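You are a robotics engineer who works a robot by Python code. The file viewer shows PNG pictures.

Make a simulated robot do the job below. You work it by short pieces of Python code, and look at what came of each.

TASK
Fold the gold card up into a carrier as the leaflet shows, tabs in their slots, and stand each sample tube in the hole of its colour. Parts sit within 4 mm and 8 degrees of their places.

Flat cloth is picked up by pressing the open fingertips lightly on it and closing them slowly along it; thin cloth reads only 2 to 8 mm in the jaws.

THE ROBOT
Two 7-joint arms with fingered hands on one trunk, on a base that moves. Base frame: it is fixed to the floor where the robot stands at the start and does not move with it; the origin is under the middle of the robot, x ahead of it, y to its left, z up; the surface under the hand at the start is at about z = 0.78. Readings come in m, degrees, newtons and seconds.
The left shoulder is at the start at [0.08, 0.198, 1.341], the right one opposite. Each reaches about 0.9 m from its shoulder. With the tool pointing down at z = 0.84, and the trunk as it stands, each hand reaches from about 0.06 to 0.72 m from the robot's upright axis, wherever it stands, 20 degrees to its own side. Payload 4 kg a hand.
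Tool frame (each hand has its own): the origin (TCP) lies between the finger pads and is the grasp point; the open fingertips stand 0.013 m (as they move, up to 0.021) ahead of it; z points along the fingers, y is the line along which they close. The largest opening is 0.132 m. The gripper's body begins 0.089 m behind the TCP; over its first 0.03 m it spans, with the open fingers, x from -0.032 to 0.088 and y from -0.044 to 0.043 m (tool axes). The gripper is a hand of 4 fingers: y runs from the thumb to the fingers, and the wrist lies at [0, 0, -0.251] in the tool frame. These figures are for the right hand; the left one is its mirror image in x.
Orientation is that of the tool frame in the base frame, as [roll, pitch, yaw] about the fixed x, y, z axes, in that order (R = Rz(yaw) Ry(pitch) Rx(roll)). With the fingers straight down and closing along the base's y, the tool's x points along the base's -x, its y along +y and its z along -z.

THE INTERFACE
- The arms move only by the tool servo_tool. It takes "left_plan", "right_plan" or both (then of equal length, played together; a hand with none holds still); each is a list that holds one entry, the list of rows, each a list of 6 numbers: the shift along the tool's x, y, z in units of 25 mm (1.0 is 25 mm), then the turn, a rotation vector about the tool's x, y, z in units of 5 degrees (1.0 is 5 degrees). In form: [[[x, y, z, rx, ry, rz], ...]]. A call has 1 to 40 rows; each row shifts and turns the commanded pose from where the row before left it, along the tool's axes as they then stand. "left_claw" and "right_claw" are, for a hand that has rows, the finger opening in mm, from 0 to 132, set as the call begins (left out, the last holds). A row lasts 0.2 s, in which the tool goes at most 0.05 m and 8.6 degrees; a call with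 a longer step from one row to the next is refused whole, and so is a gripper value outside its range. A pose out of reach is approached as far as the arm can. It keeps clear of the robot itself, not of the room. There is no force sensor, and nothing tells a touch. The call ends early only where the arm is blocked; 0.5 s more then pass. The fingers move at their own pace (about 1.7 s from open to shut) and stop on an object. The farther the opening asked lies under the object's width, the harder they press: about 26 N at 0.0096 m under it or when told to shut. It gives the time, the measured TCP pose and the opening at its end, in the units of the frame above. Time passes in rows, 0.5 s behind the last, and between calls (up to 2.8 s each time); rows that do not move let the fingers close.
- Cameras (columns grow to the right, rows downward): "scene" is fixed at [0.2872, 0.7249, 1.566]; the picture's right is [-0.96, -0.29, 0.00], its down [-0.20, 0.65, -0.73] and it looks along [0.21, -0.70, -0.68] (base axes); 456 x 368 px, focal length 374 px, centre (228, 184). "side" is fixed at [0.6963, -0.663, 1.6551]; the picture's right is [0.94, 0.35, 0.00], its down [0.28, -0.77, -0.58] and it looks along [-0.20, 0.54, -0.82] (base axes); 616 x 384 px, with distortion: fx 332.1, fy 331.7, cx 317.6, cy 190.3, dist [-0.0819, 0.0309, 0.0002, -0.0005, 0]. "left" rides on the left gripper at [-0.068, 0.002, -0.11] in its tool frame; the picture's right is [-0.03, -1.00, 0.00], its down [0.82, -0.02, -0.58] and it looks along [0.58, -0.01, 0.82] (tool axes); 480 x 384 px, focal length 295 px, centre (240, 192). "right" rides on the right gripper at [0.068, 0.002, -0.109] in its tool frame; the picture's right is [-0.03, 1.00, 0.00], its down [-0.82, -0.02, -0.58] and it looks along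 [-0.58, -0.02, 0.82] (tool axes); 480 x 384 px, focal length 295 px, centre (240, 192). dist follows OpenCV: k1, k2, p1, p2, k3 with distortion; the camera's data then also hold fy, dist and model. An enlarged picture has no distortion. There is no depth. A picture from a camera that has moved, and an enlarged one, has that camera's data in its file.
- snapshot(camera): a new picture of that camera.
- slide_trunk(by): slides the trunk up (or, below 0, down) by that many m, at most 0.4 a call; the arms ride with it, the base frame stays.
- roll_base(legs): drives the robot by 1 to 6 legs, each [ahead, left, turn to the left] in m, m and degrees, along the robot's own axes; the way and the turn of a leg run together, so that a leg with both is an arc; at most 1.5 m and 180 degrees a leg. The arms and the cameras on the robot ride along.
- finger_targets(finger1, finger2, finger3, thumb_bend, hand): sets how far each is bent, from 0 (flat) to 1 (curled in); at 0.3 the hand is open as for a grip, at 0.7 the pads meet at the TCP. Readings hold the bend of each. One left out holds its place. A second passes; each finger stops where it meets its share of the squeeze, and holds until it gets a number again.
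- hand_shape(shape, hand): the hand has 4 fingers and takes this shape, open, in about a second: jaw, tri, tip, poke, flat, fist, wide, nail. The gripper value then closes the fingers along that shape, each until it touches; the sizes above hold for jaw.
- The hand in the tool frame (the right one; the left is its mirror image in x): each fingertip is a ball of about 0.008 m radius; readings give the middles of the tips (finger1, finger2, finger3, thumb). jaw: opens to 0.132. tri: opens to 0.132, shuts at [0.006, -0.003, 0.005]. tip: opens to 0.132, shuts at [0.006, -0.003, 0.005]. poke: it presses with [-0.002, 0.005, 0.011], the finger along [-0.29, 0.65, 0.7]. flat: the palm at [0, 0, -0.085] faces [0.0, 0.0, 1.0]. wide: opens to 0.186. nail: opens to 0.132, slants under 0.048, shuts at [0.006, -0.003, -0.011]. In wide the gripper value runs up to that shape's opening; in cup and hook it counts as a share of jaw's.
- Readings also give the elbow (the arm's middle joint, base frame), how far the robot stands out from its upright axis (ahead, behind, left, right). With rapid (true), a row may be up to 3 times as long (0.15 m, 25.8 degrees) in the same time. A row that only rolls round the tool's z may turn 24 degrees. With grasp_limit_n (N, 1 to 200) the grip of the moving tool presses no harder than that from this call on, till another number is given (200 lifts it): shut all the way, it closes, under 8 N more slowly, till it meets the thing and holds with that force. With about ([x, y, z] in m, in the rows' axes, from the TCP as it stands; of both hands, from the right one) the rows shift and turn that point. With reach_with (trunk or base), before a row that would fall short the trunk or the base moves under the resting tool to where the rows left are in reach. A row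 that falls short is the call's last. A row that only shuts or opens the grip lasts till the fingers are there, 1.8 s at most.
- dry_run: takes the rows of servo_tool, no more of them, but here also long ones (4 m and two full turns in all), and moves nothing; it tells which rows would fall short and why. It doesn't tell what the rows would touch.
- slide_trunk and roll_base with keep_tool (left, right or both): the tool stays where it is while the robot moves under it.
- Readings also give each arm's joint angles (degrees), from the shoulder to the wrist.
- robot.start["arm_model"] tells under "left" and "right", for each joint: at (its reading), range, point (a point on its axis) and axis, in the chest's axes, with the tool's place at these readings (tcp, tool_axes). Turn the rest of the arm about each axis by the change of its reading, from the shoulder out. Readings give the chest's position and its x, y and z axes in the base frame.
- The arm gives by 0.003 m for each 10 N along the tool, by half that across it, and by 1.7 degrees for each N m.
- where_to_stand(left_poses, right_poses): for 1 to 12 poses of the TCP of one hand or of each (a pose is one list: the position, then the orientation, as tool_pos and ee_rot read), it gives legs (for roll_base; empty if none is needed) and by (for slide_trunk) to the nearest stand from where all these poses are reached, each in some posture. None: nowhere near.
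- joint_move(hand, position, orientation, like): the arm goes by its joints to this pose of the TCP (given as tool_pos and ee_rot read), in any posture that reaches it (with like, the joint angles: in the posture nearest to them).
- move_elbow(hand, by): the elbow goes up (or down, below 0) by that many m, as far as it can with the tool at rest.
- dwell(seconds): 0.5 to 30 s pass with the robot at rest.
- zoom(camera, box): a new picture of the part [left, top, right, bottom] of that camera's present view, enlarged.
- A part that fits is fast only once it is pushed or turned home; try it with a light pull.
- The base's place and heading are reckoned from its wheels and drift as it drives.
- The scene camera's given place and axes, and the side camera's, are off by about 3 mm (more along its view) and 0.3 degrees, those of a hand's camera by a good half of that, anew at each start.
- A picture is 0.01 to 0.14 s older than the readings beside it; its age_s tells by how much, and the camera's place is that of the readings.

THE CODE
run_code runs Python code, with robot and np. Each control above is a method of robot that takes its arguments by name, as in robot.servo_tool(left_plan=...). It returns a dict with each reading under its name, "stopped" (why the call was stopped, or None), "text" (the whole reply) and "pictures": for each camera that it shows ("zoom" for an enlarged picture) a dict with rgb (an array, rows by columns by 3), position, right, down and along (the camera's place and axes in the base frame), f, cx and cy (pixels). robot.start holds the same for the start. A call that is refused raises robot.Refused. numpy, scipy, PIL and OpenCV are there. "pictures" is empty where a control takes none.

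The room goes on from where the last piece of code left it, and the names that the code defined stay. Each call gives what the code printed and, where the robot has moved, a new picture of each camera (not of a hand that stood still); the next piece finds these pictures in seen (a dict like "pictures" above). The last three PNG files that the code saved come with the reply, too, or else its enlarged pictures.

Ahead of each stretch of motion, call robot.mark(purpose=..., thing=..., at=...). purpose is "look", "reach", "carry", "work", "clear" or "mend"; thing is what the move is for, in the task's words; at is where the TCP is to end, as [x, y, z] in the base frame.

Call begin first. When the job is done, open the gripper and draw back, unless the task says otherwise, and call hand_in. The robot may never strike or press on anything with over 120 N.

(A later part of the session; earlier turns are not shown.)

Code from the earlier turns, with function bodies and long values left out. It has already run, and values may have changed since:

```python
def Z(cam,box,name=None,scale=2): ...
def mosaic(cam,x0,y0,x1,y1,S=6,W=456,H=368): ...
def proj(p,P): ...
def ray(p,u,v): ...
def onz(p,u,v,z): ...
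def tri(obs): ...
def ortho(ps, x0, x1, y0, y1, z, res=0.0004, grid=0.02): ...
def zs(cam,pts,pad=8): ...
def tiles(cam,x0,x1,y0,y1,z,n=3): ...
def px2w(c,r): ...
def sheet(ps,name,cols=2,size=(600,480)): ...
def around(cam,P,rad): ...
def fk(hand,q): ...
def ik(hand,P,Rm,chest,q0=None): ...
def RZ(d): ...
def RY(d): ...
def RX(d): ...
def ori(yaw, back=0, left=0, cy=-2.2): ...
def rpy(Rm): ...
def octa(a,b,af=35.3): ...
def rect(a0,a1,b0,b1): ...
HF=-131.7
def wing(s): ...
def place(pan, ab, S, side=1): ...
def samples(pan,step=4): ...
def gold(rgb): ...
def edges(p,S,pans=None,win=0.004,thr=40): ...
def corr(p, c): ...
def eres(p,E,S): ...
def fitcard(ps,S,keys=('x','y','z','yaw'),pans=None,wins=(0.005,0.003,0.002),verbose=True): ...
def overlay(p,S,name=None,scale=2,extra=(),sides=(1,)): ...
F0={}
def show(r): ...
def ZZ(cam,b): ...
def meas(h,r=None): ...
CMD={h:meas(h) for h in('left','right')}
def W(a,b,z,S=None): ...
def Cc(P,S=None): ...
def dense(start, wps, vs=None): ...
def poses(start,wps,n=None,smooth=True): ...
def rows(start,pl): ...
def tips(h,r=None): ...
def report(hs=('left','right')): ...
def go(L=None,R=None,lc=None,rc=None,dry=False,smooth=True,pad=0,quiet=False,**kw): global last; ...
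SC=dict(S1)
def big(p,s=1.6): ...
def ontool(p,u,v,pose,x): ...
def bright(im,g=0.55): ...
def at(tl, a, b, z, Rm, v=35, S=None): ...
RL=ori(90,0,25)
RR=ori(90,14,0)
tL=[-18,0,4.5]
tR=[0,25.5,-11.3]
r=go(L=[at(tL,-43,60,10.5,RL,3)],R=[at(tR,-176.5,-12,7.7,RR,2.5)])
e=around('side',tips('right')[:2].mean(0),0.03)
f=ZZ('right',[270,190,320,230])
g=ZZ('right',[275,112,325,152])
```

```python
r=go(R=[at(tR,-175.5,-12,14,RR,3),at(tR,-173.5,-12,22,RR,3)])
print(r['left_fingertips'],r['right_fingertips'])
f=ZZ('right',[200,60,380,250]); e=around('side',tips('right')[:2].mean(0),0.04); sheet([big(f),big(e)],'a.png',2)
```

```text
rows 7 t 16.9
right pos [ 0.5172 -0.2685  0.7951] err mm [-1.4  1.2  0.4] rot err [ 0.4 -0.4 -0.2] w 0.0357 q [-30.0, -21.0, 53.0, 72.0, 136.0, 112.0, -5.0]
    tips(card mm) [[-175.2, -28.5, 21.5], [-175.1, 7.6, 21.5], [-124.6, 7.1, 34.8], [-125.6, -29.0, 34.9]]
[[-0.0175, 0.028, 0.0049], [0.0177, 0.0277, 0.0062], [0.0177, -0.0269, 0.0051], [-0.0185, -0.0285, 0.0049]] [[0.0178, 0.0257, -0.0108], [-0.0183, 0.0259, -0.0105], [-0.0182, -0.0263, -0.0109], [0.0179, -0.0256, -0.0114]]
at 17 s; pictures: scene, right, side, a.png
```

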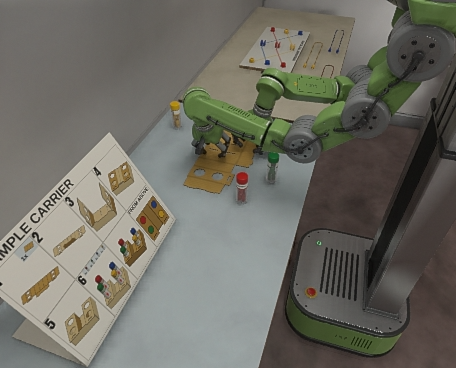

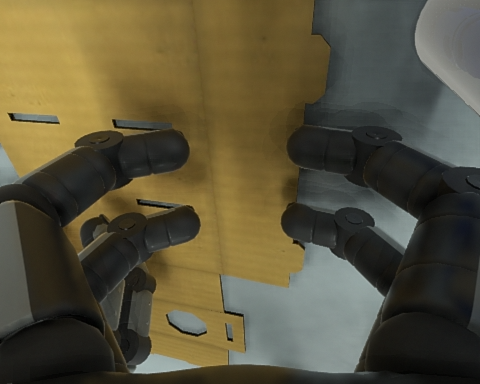

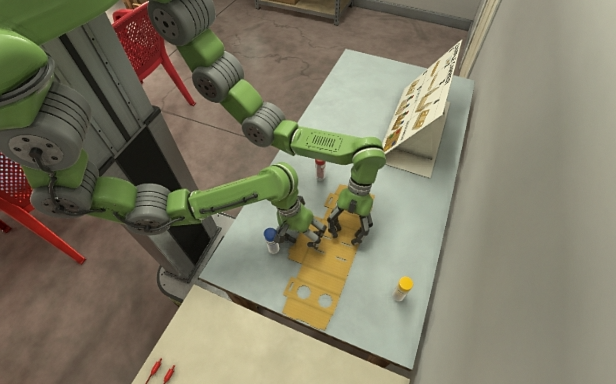

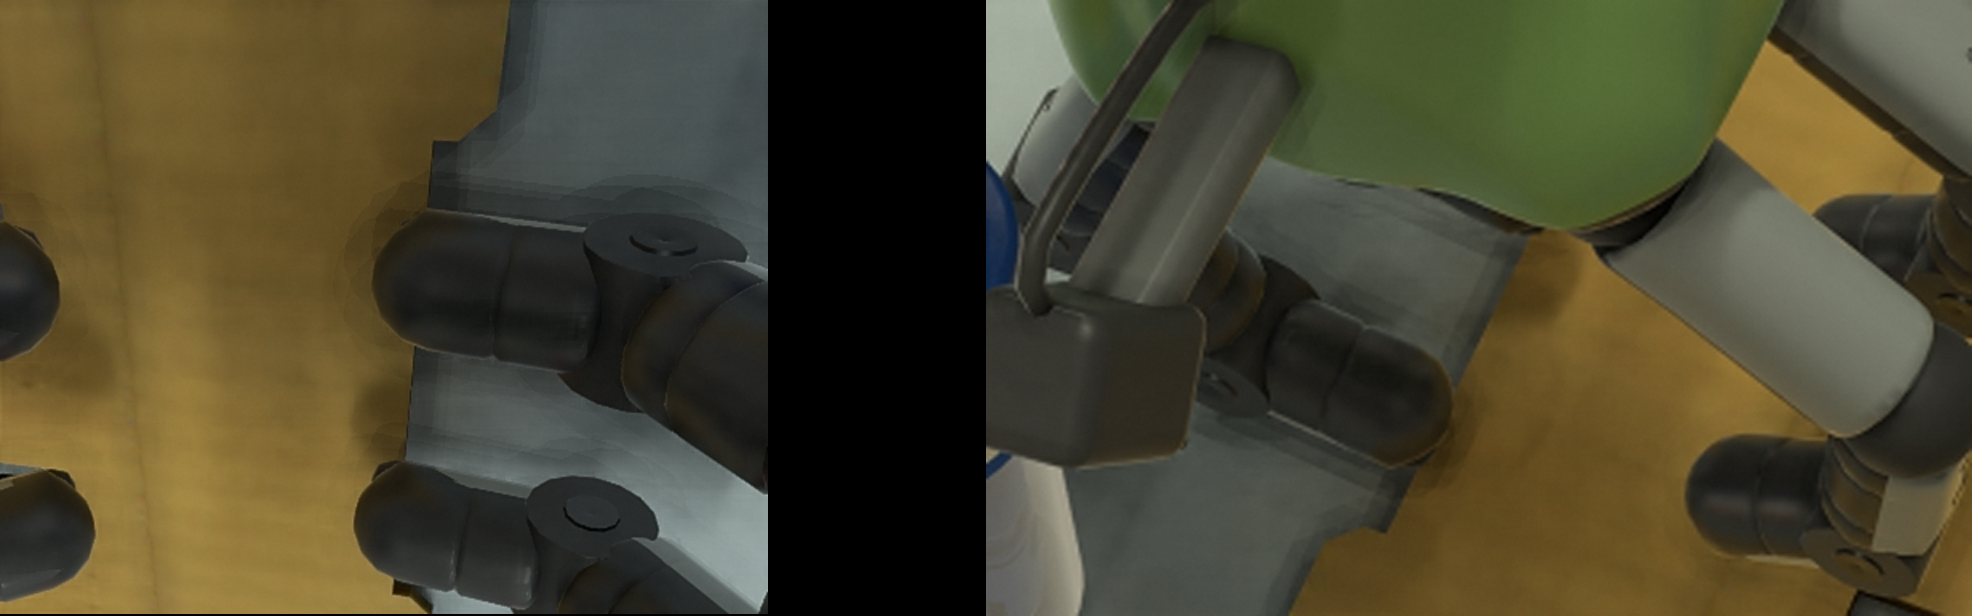

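```python
SS=F0['side'][0]
ps=tiles('side',0.46,0.68,-0.50,-0.02,0.78,5)
s_,E=fitcard(ps,SS,keys=('x','y','yaw','F','L1','R1'),wins=(0.003,0.002))
pr=[ZZ('right',[230,20,360,124]),ZZ('right',[190,200,320,304]),ZZ('right',[0,100,200,220])]
s2,E=fitcard(pr,dict(SC,z=0.780),keys=('x','y','z','yaw','F'),wins=(0.004,0.002),pans=['F','base'])
e=around('side',W(-170,-70,0),0.03); g=around('scene',W(-170,60,0),0.04); sheet([big(e),big(g)],'a.png',2)
```

```text
{'x': 0.6605, 'y': -0.2597, 'yaw': -1.5495, 'F': 1.7667, 'L1': 0.1061, 'R1': 0.1641} 690 med 0.11
{'x': 0.6676, 'y': -0.2619, 'z': 0.7803, 'yaw': -1.4889, 'F': -0.1754} 69 med 0.12
at 17 s; pictures: a.png
```

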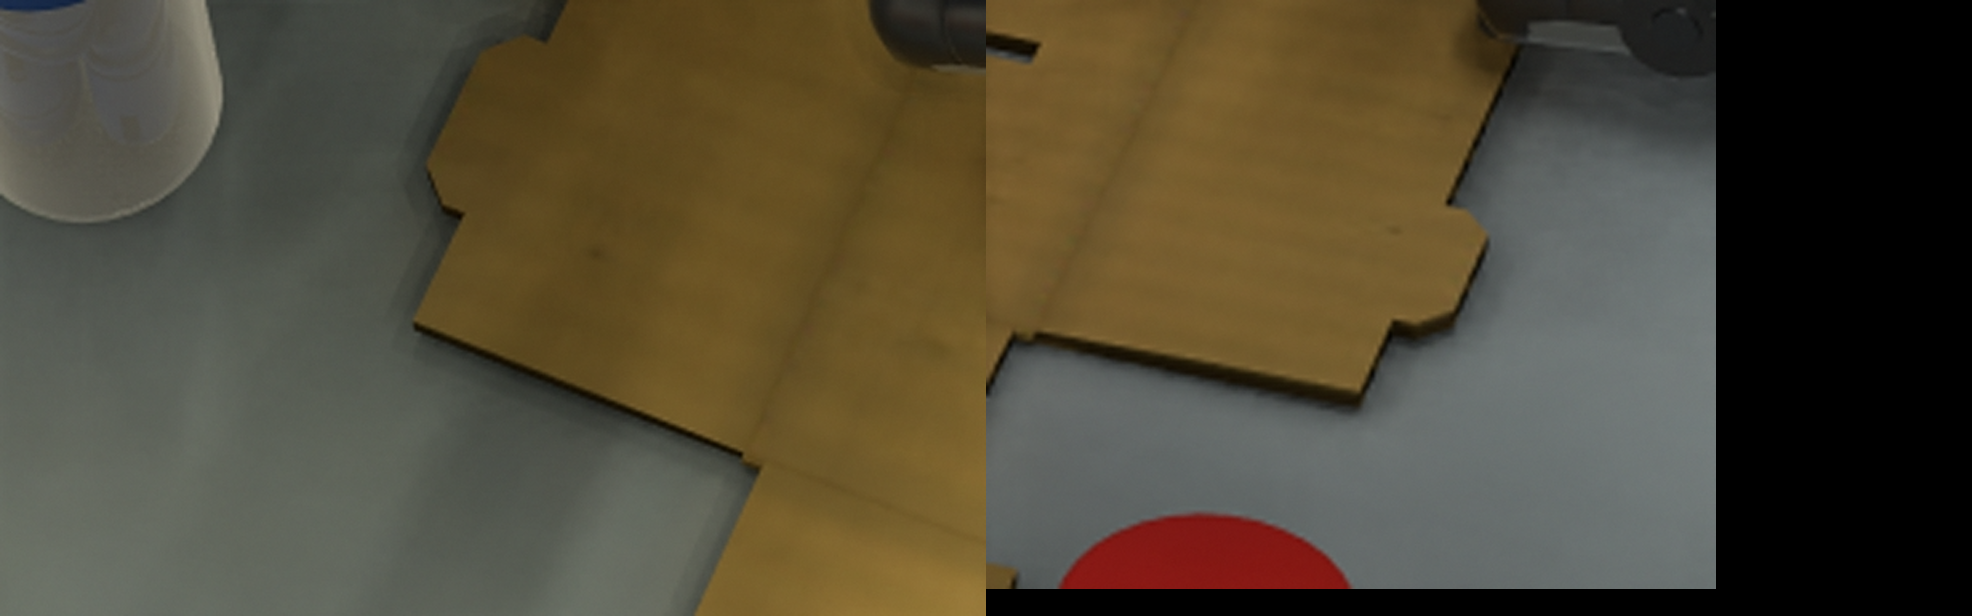

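```python
hold=at(tL,-43,60,8,RL,3)
SC.update(x=0.6676,y=-0.2622,yaw=-1.48,z=0.7803)
CMD['right']=(CMD['right'][0]+[-0.0012,0.001,0.0003],CMD['right'][1])
RR=ori(90,17,0,cy=-1.5)
def arcF(ang,rad,Rm=None,b=-10,v=3.5):
    return at(tR,HF-rad*np.cos(np.radians(ang)),b,2.8+rad*np.sin(np.radians(ang)),RR if Rm is None else Rm,v)
robot.mark(purpose='mend',thing='front flap of the gold card',at=arcF(28,44.5)[0].tolist())
r=go(L=[hold],R=[at(tR,-183,-10,17,RR,6),at(tR,-183.5,-10,8.3,RR,4),at(tR,-177.5,-10,8.3,RR,2.5)],smooth=False)
print(r['left_fingertips'],r['right_fingertips'])
f=ZZ('right',[270,190,320,230]); g=ZZ('right',[275,112,325,152]); sheet([bright(f['rgb']),bright(g['rgb'])],'a.png',2)
```

```text
rows 8 t 18.9
left pos [ 0.6237 -0.2172  0.8041] err mm [ 0.  -1.3  6.9] rot err [ 0.1 -0.   0.1] w 0.0392 q [-6.0, 21.0, 13.0, 68.0, 162.0, 123.0, -34.0]
    tips(card mm) [[-72.9, 58.0, 14.8], [-72.9, 25.5, 28.4], [-18.3, 25.4, 29.4], [-18.3, 58.2, 14.2]]
right pos [ 0.5147 -0.2692  0.7841] err mm [-2.9 -0.9  1.7] rot err [-0.1  0.2 -0.1] w 0.0365 q [-32.0, -22.0, 51.0, 74.0, 137.0, 107.0, -2.0]
    tips(card mm) [[-181.5, -29.0, 9.2], [-181.9, 7.3, 9.3], [-130.6, 7.2, 24.6], [-131.5, -28.9, 24.9]]
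[[-0.0175, 0.028, 0.0049], [0.0177, 0.0277, 0.0062], [0.0177, -0.0269, 0.0051], [-0.0185, -0.0266, 0.0051]] [[0.0181, 0.0268, -0.0108], [-0.0182, 0.0272, -0.0111], [-0.0182, -0.0263, -0.0109], [0.0179, -0.0256, -0.0114]]
at 19 s; pictures: scene, right, side, a.png
```

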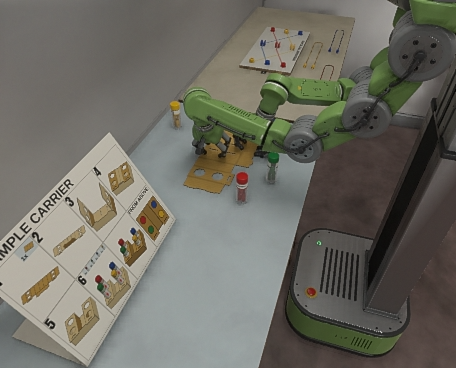

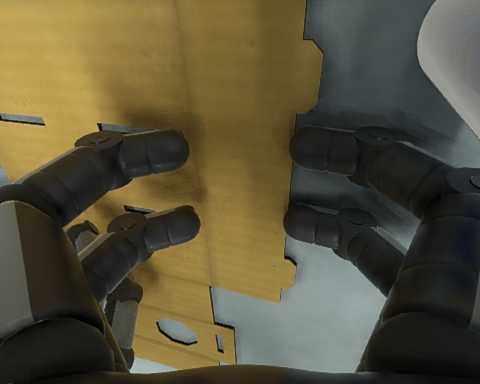

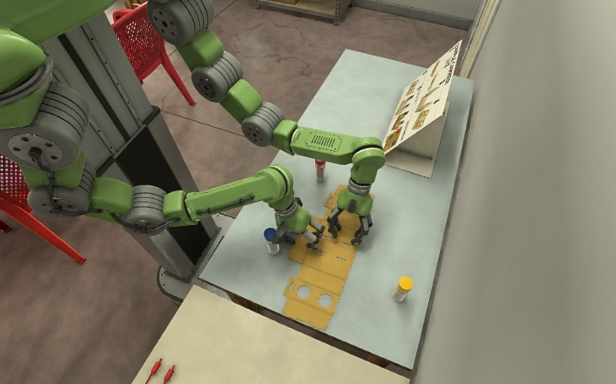

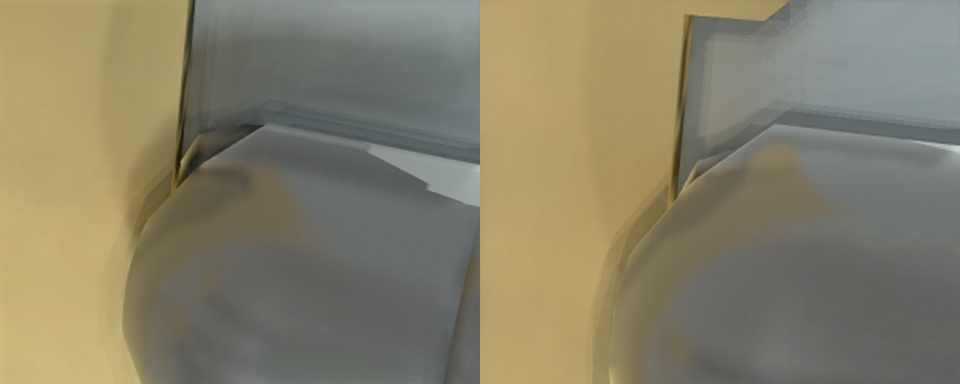

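```python
r=go(R=[arcF(12,45.6,v=2.5),arcF(18,45.0,v=2.5),arcF(24,44.5,v=3),arcF(30,44.2,v=3)])
print(r['left_fingertips'],r['right_fingertips'])
f=ZZ('right',[200,60,380,250]); e=around('side',tips('right')[:2].mean(0),0.04); sheet([f,e],'a.png',2)
```

```text
rows 9 t 21.9
right pos [ 0.5258 -0.2688  0.7984] err mm [ 0.7 -0.3 -0.6] rot err [-0.1 -0.1 -0.1] w 0.035 q [-31.0, -21.0, 52.0, 73.0, 136.0, 109.0, -4.0]
    tips(card mm) [[-169.1, -28.5, 23.4], [-170.1, 7.7, 23.8], [-119.6, 7.9, 39.0], [-120.5, -28.2, 39.4]]
[[-0.0175, 0.028, 0.0049], [0.0177, 0.0277, 0.0062], [0.0177, -0.0269, 0.0051], [-0.0183, -0.0277, 0.0065]] [[0.0183, 0.0255, -0.0104], [-0.0179, 0.0264, -0.0112], [-0.0182, -0.0263, -0.0109], [0.0179, -0.0256, -0.0114]]
at 22 s; pictures: scene, right, side, a.png
```

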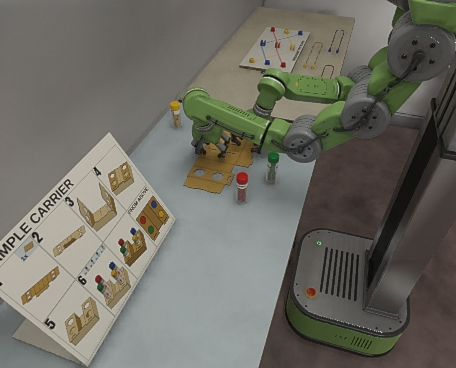

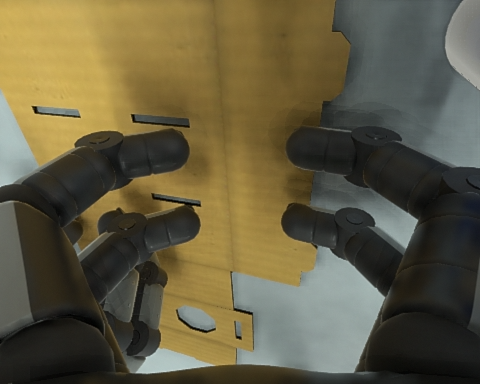

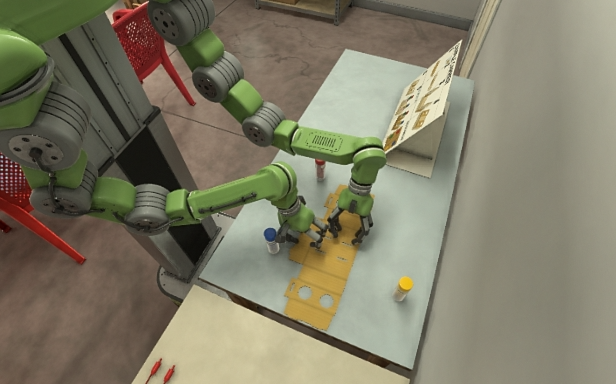

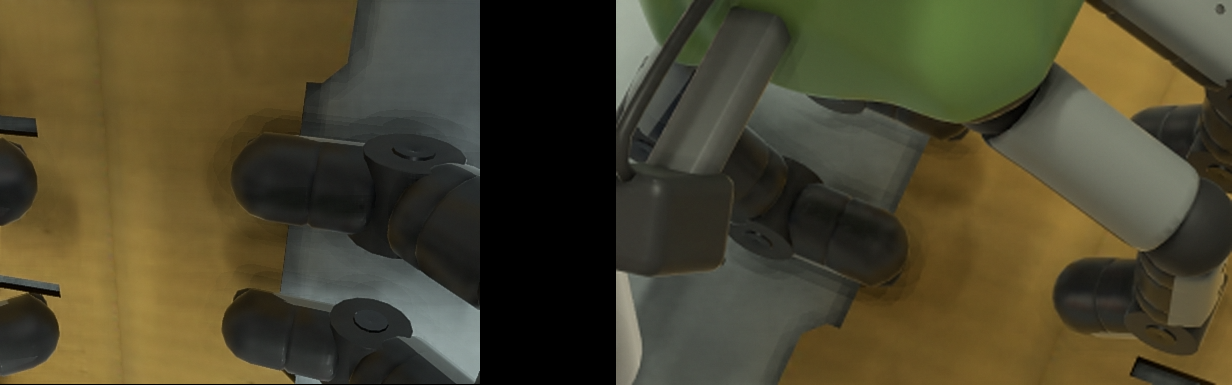

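```python
ps=tiles('side',0.46,0.68,-0.50,-0.02,0.78,5)
s_,E=fitcard(ps,s_,keys=('x','y','yaw','F','L1','R1'),wins=(0.005,0.003,0.002))
pr=[ZZ('right',[240,10,370,114]),ZZ('right',[190,200,340,320]),ZZ('right',[0,70,210,238])]
s2,E=fitcard(pr,dict(SC),keys=('x','y','z','yaw','F'),wins=(0.004,0.002),pans=['F','base'])
e=around('side',W(-170,-70,0),0.03); g=around('scene',W(-170,60,0),0.04); sheet([big(e),big(g)],'a.png',2)
```

```text
{'x': 0.6624, 'y': -0.2588, 'yaw': -0.8963, 'F': 0.853, 'L1': 0.1386, 'R1': 0.1124} 673 med 0.12
{'x': 0.6684, 'y': -0.2615, 'z': 0.7801, 'yaw': -0.7966, 'F': -0.547} 80 med 0.14
at 22 s; pictures: a.png
```

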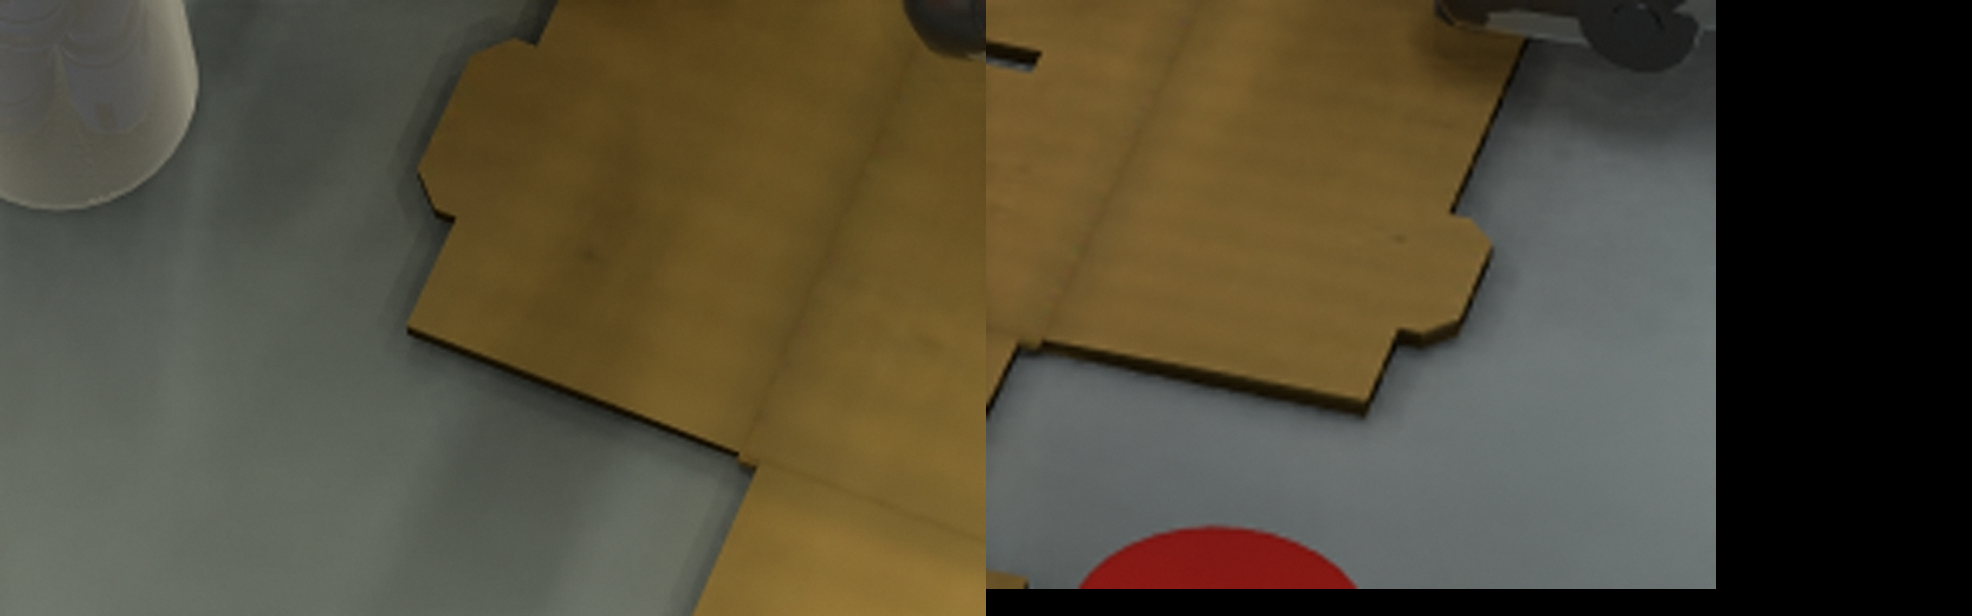

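```python
SC.update(x=0.6688,y=-0.2616,yaw=-0.82,z=0.7802)
RR=ori(90,24,0,cy=-0.8); tR=[0,18,-11.3]
robot.mark(purpose='mend',thing='front flap of the gold card',at=at(tR,-192,33.5,9,RR)[0].tolist())
w=[at(tR,-191,12,24,ori(90,19,0,cy=-0.8),12),at(tR,-193,33.5,16,RR,10),at(tR,-193,33.5,8.6,RR,4)]
r=go(R=w,rc=20)
print(r['left_fingertips'],r['right_fingertips'])
f=ZZ('right',[225,110,375,250]); e=around('side',tips('right')[:2].mean(0),0.04); sheet([bright(f['rgb']),e],'a.png',2)
```

```text
rows 9 t 24.2
right pos [ 0.4981 -0.2245  0.7874] err mm [0.8 1.1 4.3] rot err [ 0.4  0.2 -0.1] w 0.0194 q [-42.0, -24.0, 48.0, 78.0, 133.0, 102.0, 10.0]
    tips(card mm) [[-190.7, 16.5, 12.9], [-191.2, 52.6, 12.9], [-159.6, 52.8, 27.5], [-159.1, 16.4, 27.1]]
[[-0.0175, 0.028, 0.0049], [0.0177, 0.0277, 0.0062], [0.0177, -0.0269, 0.0051], [-0.0189, -0.0282, 0.0046]] [[0.0182, 0.0166, -0.0107], [-0.0179, 0.0172, -0.0107], [-0.0183, -0.0176, -0.0113], [0.0181, -0.0181, -0.0109]]
at 24 s; pictures: scene, right, side, a.png
```

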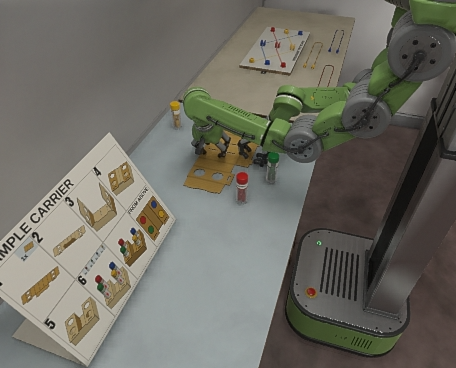

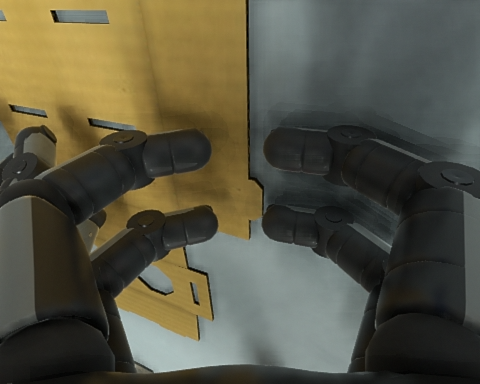

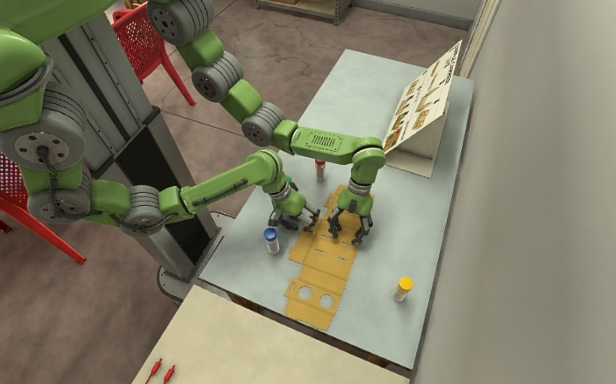

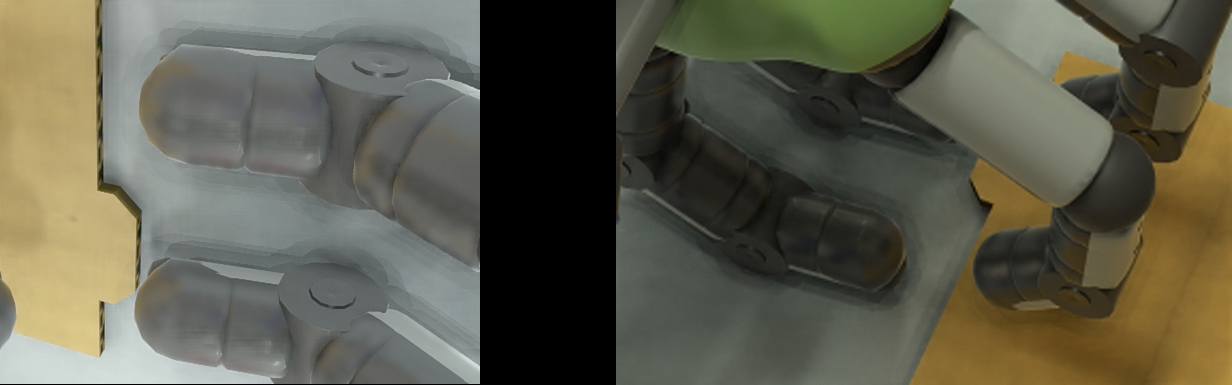

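```python
RR=ori(90,14,0,cy=-0.8); tR=[0,17.5,-11]
hold=(CMD['left'][0]-[0,0,0.003],CMD['left'][1],3)
r=go(L=[hold],R=[at(tR,-192.5,33,8.0,RR,4),at(tR,-180,33,8.0,RR,3)],smooth=False)
print(r['left_fingertips'],r['right_fingertips'])
def tipzoom(h,k,w=60,dx=0):
    pp=robot.snapshot(camera=h)['pictures'][h]; u=proj(pp,tips(h)[k])+[dx,0]; return ZZ(h,[int(u[0]-w/2),int(u[1]-w*0.4),int(u[0]+w/2),int(u[1]+w*0.4)])
f=tipzoom('right',1,60,-8); g=ZZ('right',[200,110,375,280]); sheet([bright(big(f)),bright(big(g))],'a.png',2)
```

```text
rows 8 t 26.3
left pos [ 0.6259 -0.2178  0.8059] err mm [ 2.2 -1.9 11.7] rot err [ 0.3 -0.1  0.1] w 0.0401 q [-6.0, 21.0, 13.0, 68.0, 162.0, 123.0, -34.0]
    tips(card mm) [[-69.5, 58.6, 16.8], [-71.6, 25.1, 30.1], [-17.0, 24.4, 31.2], [-14.8, 57.7, 15.7]]
right pos [ 0.5067 -0.2254  0.7819] err mm [-2.2  0.9  2.8] rot err [0.4 0.1 0.2] w 0.022 q [-36.0, -16.0, 49.0, 69.0, 136.0, 110.0, 0.0]
    tips(card mm) [[-182.9, 16.3, 9.3], [-186.8, 51.7, 10.2], [-148.3, 52.1, 19.7], [-147.6, 15.7, 19.2]]
[[-0.0183, 0.0263, 0.0043], [0.0177, 0.0277, 0.0062], [0.0177, -0.0269, 0.0051], [-0.0191, -0.0284, 0.0052]] [[0.0175, 0.0186, -0.0098], [-0.018, 0.0221, -0.0113], [-0.0183, -0.0176, -0.0113], [0.0181, -0.0181, -0.0109]]
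at 26 s; pictures: scene, right, side, a.png
```

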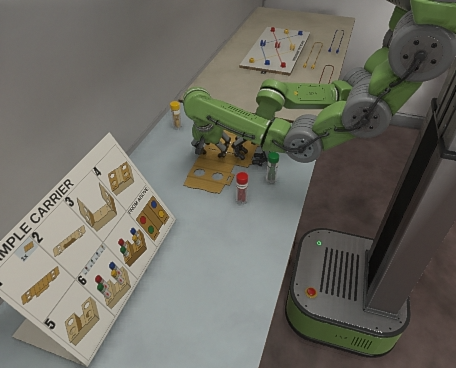

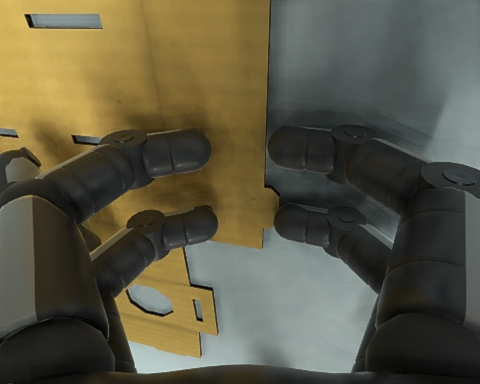

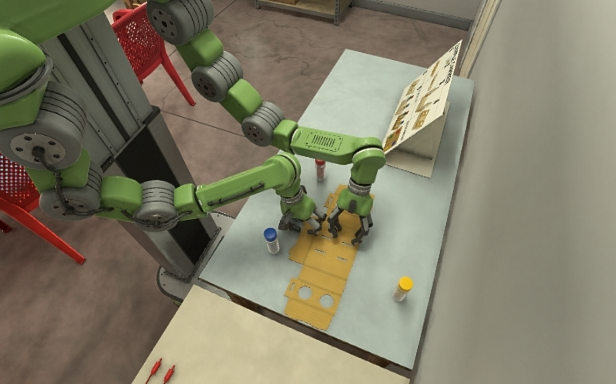

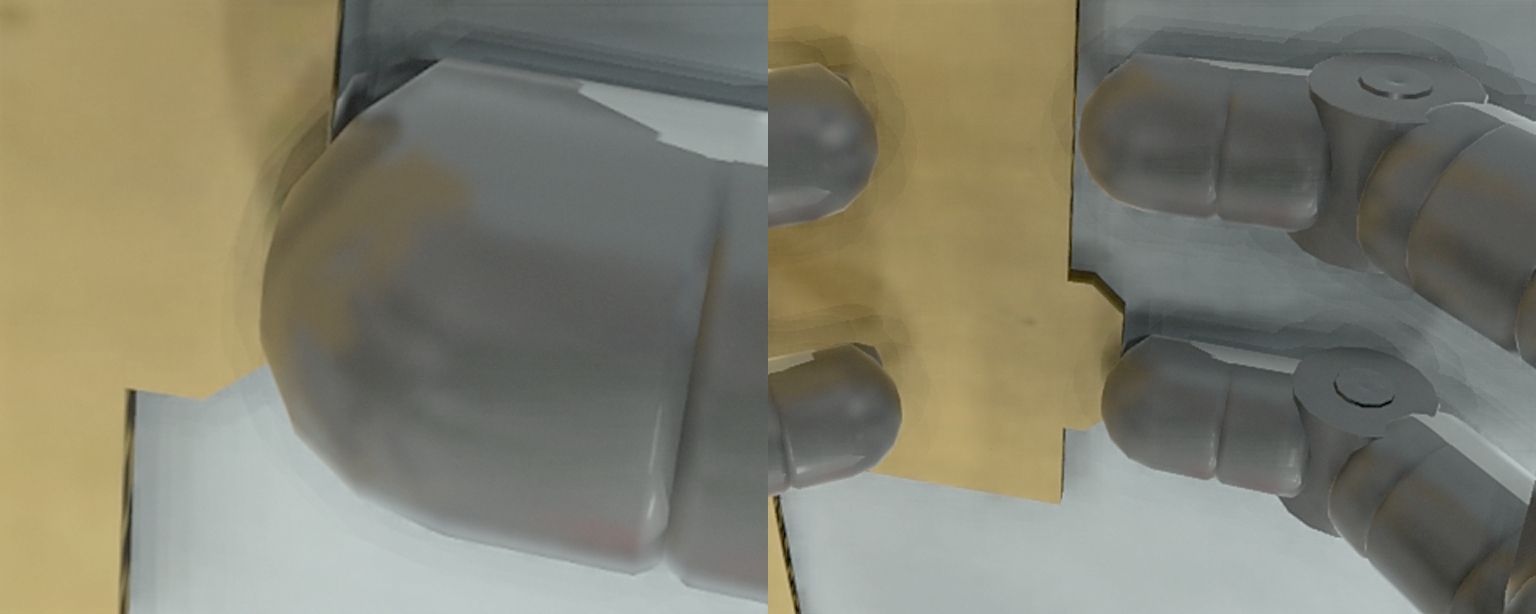

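```python
r=go(R=[at(tR,-179.7,33,16.5,RR,4)])
print(r['left_fingertips'],r['right_fingertips'])
f=tipzoom('right',1,60,-8); g=ZZ('right',[200,110,375,280]); sheet([bright(big(f)),bright(big(g))],'a.png',2)
ps=tiles('side',0.46,0.68,-0.50,-0.02,0.78,5)
s_,E=fitcard(ps,s_,keys=('x','y','yaw','F','L1','R1'),wins=(0.005,0.003,0.002))
```

```text
rows 3 t 27.4
right pos [ 0.5059 -0.2247  0.7871] err mm [-3.3  1.6 -0.5] rot err [ 0.2 -0.   0.3] w 0.0198 q [-37.0, -17.0, 50.0, 69.0, 136.0, 111.0, 0.0]
    tips(card mm) [[-183.5, 16.5, 15.2], [-186.9, 51.9, 12.9], [-149.2, 52.9, 24.9], [-148.4, 16.5, 24.5]]
[[-0.0186, 0.0283, 0.0053], [0.0177, 0.0277, 0.0062], [0.0177, -0.0269, 0.0051], [-0.0199, -0.0282, 0.0048]] [[0.0179, 0.0182, -0.0104], [-0.0175, 0.0219, -0.0088], [-0.0183, -0.0176, -0.0113], [0.0181, -0.0181, -0.0109]]
{'x': 0.6628, 'y': -0.2588, 'yaw': -0.806, 'F': 2.3217, 'L1': 0.1173, 'R1': 0.1583} 708 med 0.12
at 27 s; pictures: scene, right, side, a.png
```

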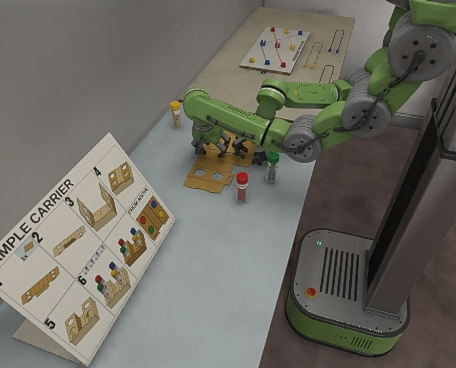

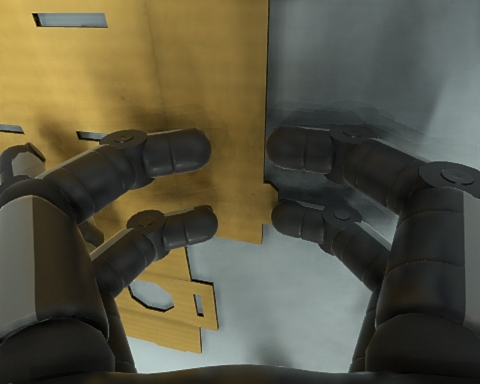

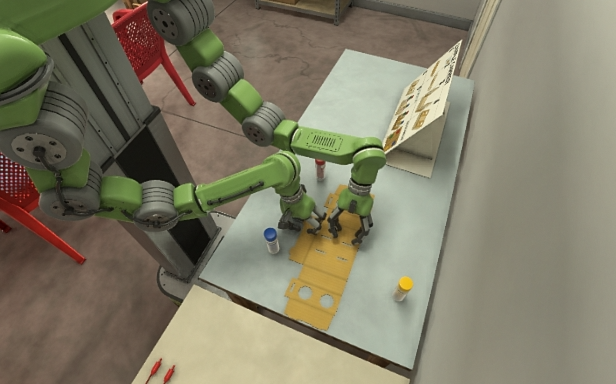

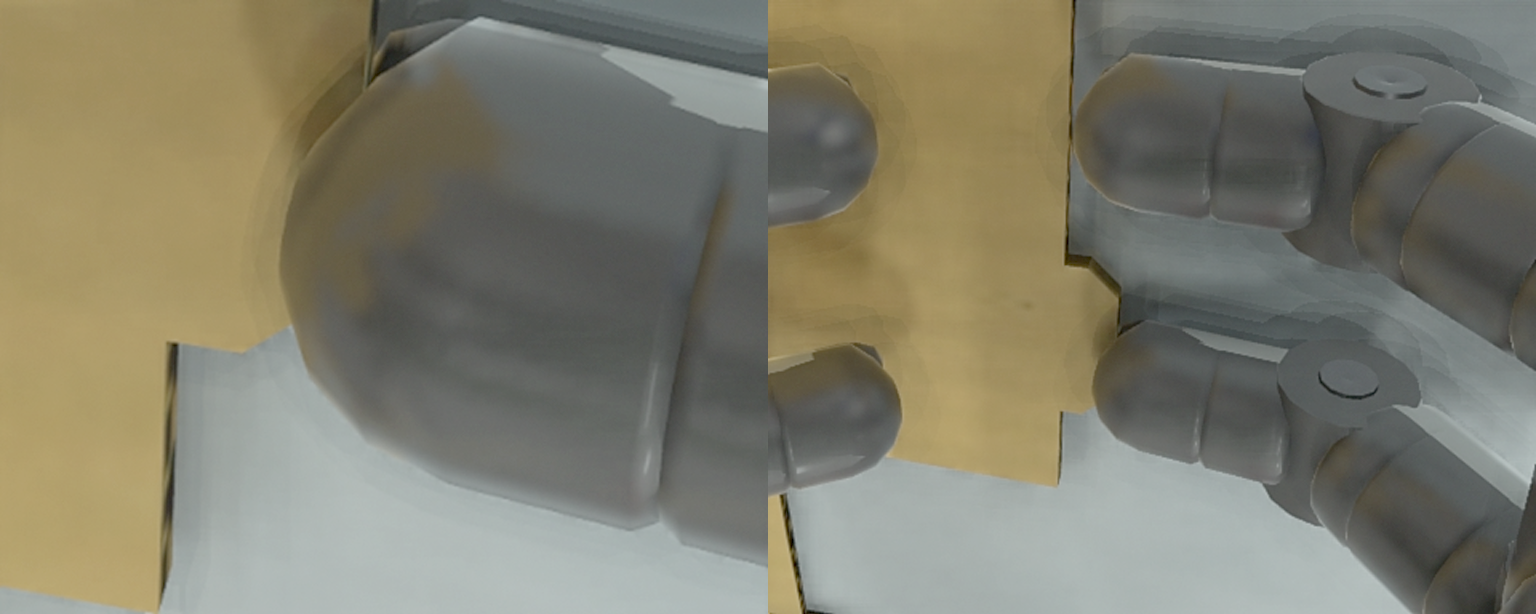

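```python
r=go(R=[at(tR,-178.2,33,24.5,RR,4)])
print(r['left_fingertips'],r['right_fingertips'])
f=tipzoom('right',1,60,-8); g=ZZ('right',[200,110,375,280]); sheet([bright(big(f)),bright(big(g))],'a.png',2)
ps=tiles('side',0.46,0.68,-0.50,-0.02,0.78,5)
s_,E=fitcard(ps,dict(s_,F=5),keys=('x','y','yaw','F','L1','R1'),wins=(0.005,0.003,0.002))
```

```text
rows 3 t 28.5
right pos [ 0.5066 -0.2268  0.7944] err mm [-4.1 -0.5 -1.2] rot err [ 0.1 -0.   0.4] w 0.0199 q [-37.0, -17.0, 51.0, 70.0, 135.0, 113.0, -1.0]
    tips(card mm) [[-182.7, 14.4, 22.6], [-184.1, 50.2, 22.9], [-148.5, 50.9, 32.2], [-147.6, 14.5, 31.8]]
[[-0.0184, 0.0275, 0.0058], [0.0177, 0.0277, 0.0062], [0.0177, -0.0269, 0.0051], [-0.0181, -0.0277, 0.0047]] [[0.0179, 0.0182, -0.0104], [-0.0179, 0.0192, -0.0109], [-0.0183, -0.0176, -0.0113], [0.0181, -0.0181, -0.0109]]
{'x': 0.6649, 'y': -0.2583, 'yaw': -0.4295, 'F': 16.3249, 'L1': 0.0754, 'R1': 0.0487} 706 med 0.13
at 29 s; pictures: scene, right, side, a.png
```

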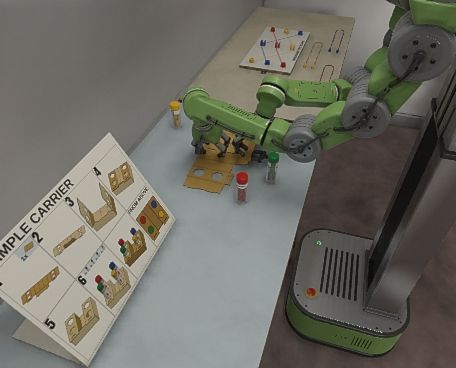

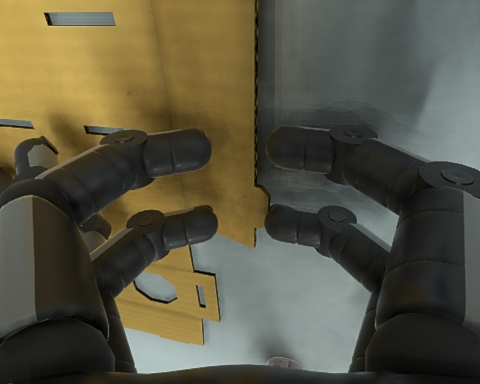

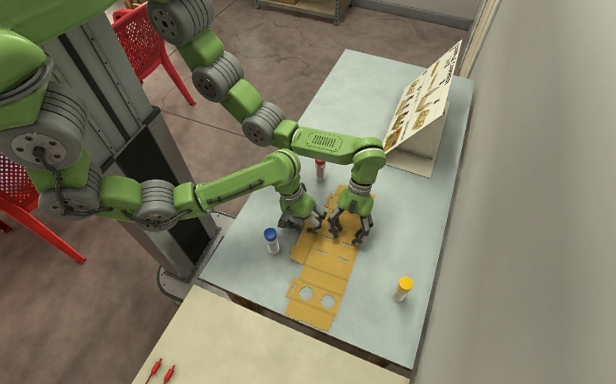

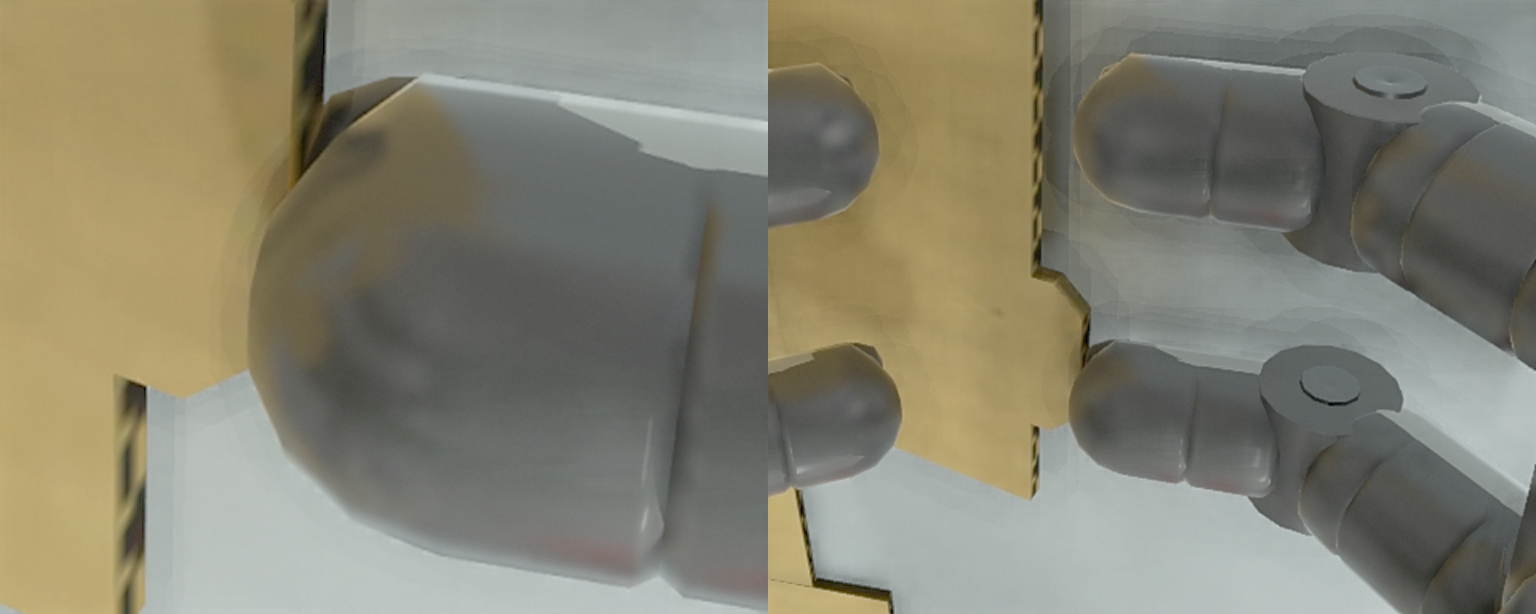

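```python
SC.update(x=0.6712,y=-0.2611,yaw=-0.36)
robot.mark(purpose='work',thing='front flap of the gold card',at=arcF(42,52,b=33)[0].tolist())
print(Cc(CMD['right'][0]+CMD['right'][1]@np.array(tR)/1000))
w=[arcF(a,rad,ori(90,t,0,cy=-0.6),b=32.5,v=5) for a,rad,t in[(30,52.3,21),(36,52,28),(42,52,35)]]
go(R=w,dry=True)
r=go(R=w)
print(r['left_fingertips'],r['right_fingertips'])
f=tipzoom('right',1,60,-8); g=ZZ('right',[200,110,375,280]); sheet([bright(big(f)),bright(big(g))],'a.png',2)
ps=tiles('side',0.46,0.68,-0.50,-0.02,0.78,5)
s_,E=fitcard(ps,dict(s_,F=40),keys=('x','y','yaw','F','L1','R1'),wins=(0.007,0.004,0.002))
```

```text
[-180.3   33.9   24.5]
7 every row is in reach
right fingertips at the last pose, as now bent (base frame): [[0.502, -0.246, 0.814], [0.502, -0.21, 0.815], [0.531, -0.21, 0.836], [0.531, -0.246, 0.835]]
rows 7 t 30.5
right pos [ 0.5241 -0.2275  0.8166] err mm [2.4 0.2 0.5] rot err [ 0.2 -0.3 -0.2] w 0.0185 q [-44.0, -26.0, 46.0, 83.0, 128.0, 93.0, 16.0]
    tips(card mm) [[-168.3, 14.9, 37.0], [-168.2, 50.9, 36.5], [-139.3, 50.8, 58.6], [-139.0, 14.4, 58.4]]
[[-0.0184, 0.0275, 0.0058], [0.0177, 0.0277, 0.0062], [0.0177, -0.0269, 0.0051], [-0.0187, -0.0284, 0.0054]] [[0.0179, 0.0182, -0.0104], [-0.0181, 0.0187, -0.01], [-0.0183, -0.0176, -0.0113], [0.0181, -0.0181, -0.0109]]
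{'x': 0.6669, 'y': -0.2577, 'yaw': 0.0656, 'F': 10.197, 'L1': 0.0968, 'R1': 0.1213} 703 med 0.12
at 31 s; pictures: scene, right, side, a.png
```

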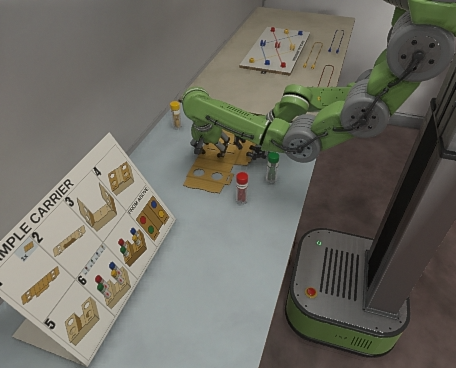

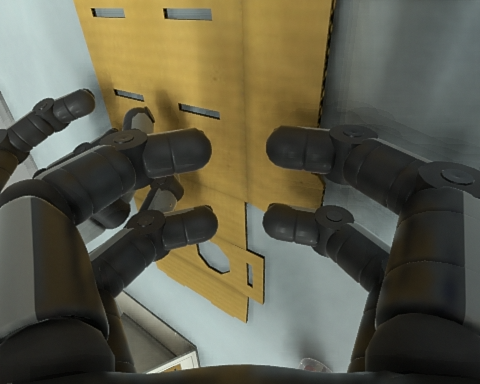

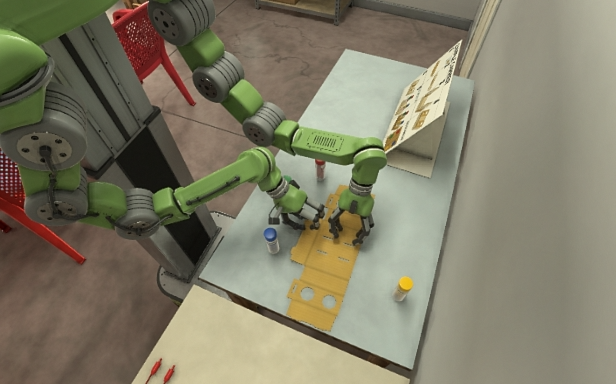

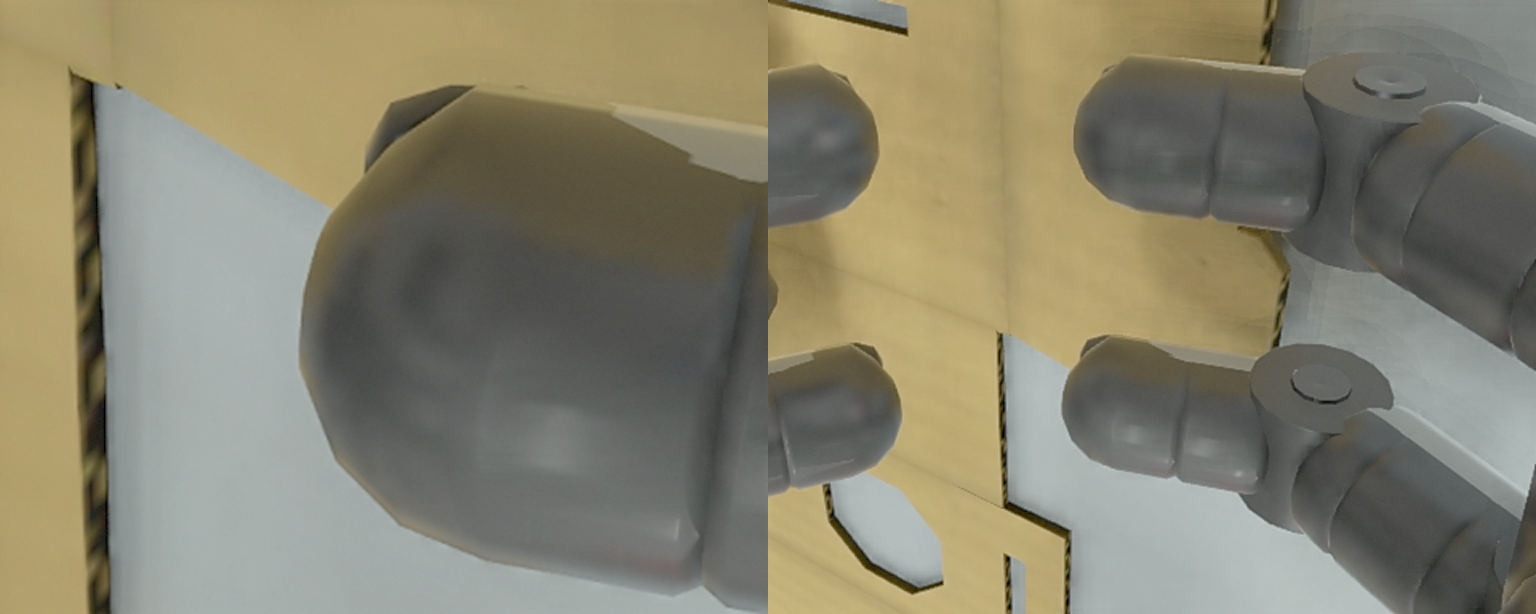

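```python
SC.update(x=0.6732,y=-0.2605,yaw=0.13)
print('left tips',Cc(tips('left')).tolist())
pr=[ZZ('right',[230,0,370,112]),ZZ('right',[190,190,340,330]),ZZ('right',[60,0,260,160])]
s2,E=fitcard(pr,dict(SC,F=10),keys=('x','y','z','yaw','F'),wins=(0.004,0.002),pans=['F','base','Lt','Le'])
tR=[0,25.5,-11.3]; RR=ori(90,13,0,cy=0.1)
w=[at(tR,-188,22,32,ori(90,20,0,cy=0),14),at(tR,-190,-12,17,RR,14),at(tR,-188,-13,8.6,RR,5),at(tR,-179,-13,8.6,RR,3.5)]
go(R=w,dry=True)
```

```text
left tips [[-71.6, 60.3, 15.4], [-73.2, 27.4, 30.2], [-18.6, 25.6, 31.2], [-15.7, 58.4, 15.7]]
{'x': 0.6744, 'y': -0.2601, 'z': 0.7797, 'yaw': 0.4596, 'F': 7.0563} 156 med 0.24
12 every row is in reach
right fingertips at the last pose, as now bent (base frame): [[0.503, -0.292, 0.787], [0.503, -0.256, 0.787], [0.537, -0.256, 0.796], [0.538, -0.292, 0.796]]
at 31 s; pictures: scene, side, 268_zoom.png, 269_zoom.png, 270_zoom.png
```

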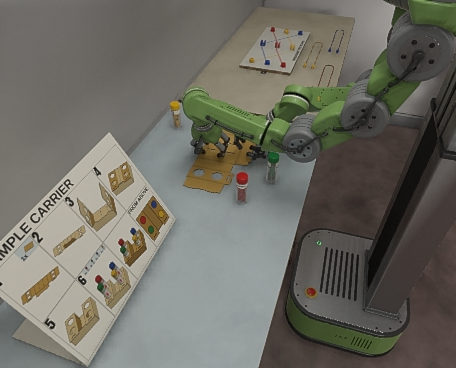

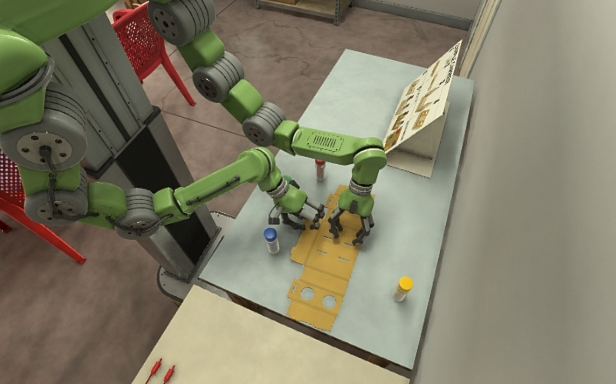

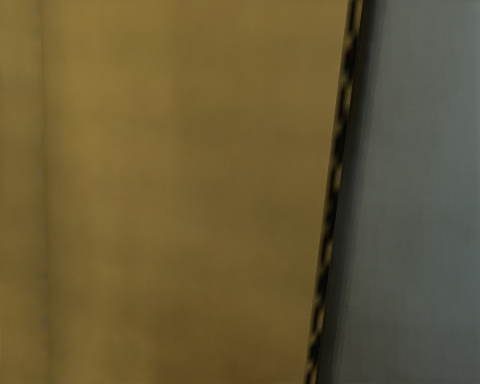

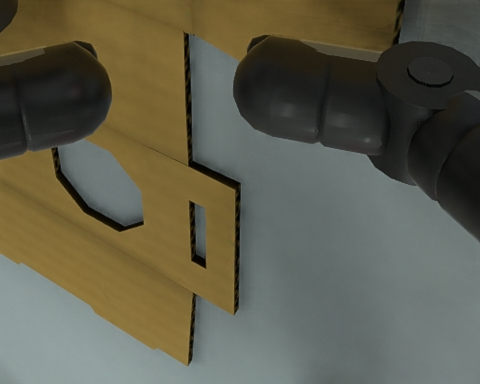

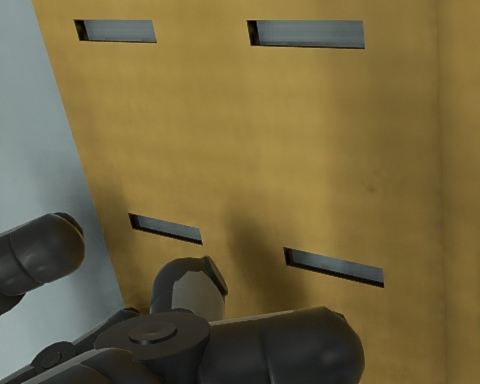

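```python
SC.update(x=0.6738,y=-0.2603,yaw=0.15)
w=[at(tR,-188,22,32,ori(90,20,0,cy=0),14),at(tR,-190,-12,17,RR,14),at(tR,-188,-13,8.3,RR,5),at(tR,-178.8,-13,8.3,RR,3.5)]
w+=[arcF(a,rad,ori(90,t,0,cy=0.1),b=b,v=5) for a,rad,t,b in[(16,47,14,-13),(26,46.3,16,-13),(36,45,18,-13),(44,42,20,-14),(50,38,20,-16)]]
r=go(R=w,rc=36,smooth=False)
g=ZZ('right',[160,60,400,290]); e=around('side',W(-140,-30,20),0.06); sheet([bright(g['rgb']),e],'a.png',2)
```

```text
rows 20 t 35.0
right pos [ 0.545  -0.276   0.8062] err mm [-0.5  0.7 -1.3] rot err [-0.2 -0.2  0.2] w 0.0346 q [-29.0, -20.0, 51.0, 75.0, 137.0, 106.0, -6.0]
    tips(card mm) [[-155.6, -33.6, 30.5], [-156.7, 1.9, 30.8], [-108.5, 2.7, 47.7], [-107.9, -33.5, 47.5]]
at 35 s; pictures: scene, right, side, a.png
```

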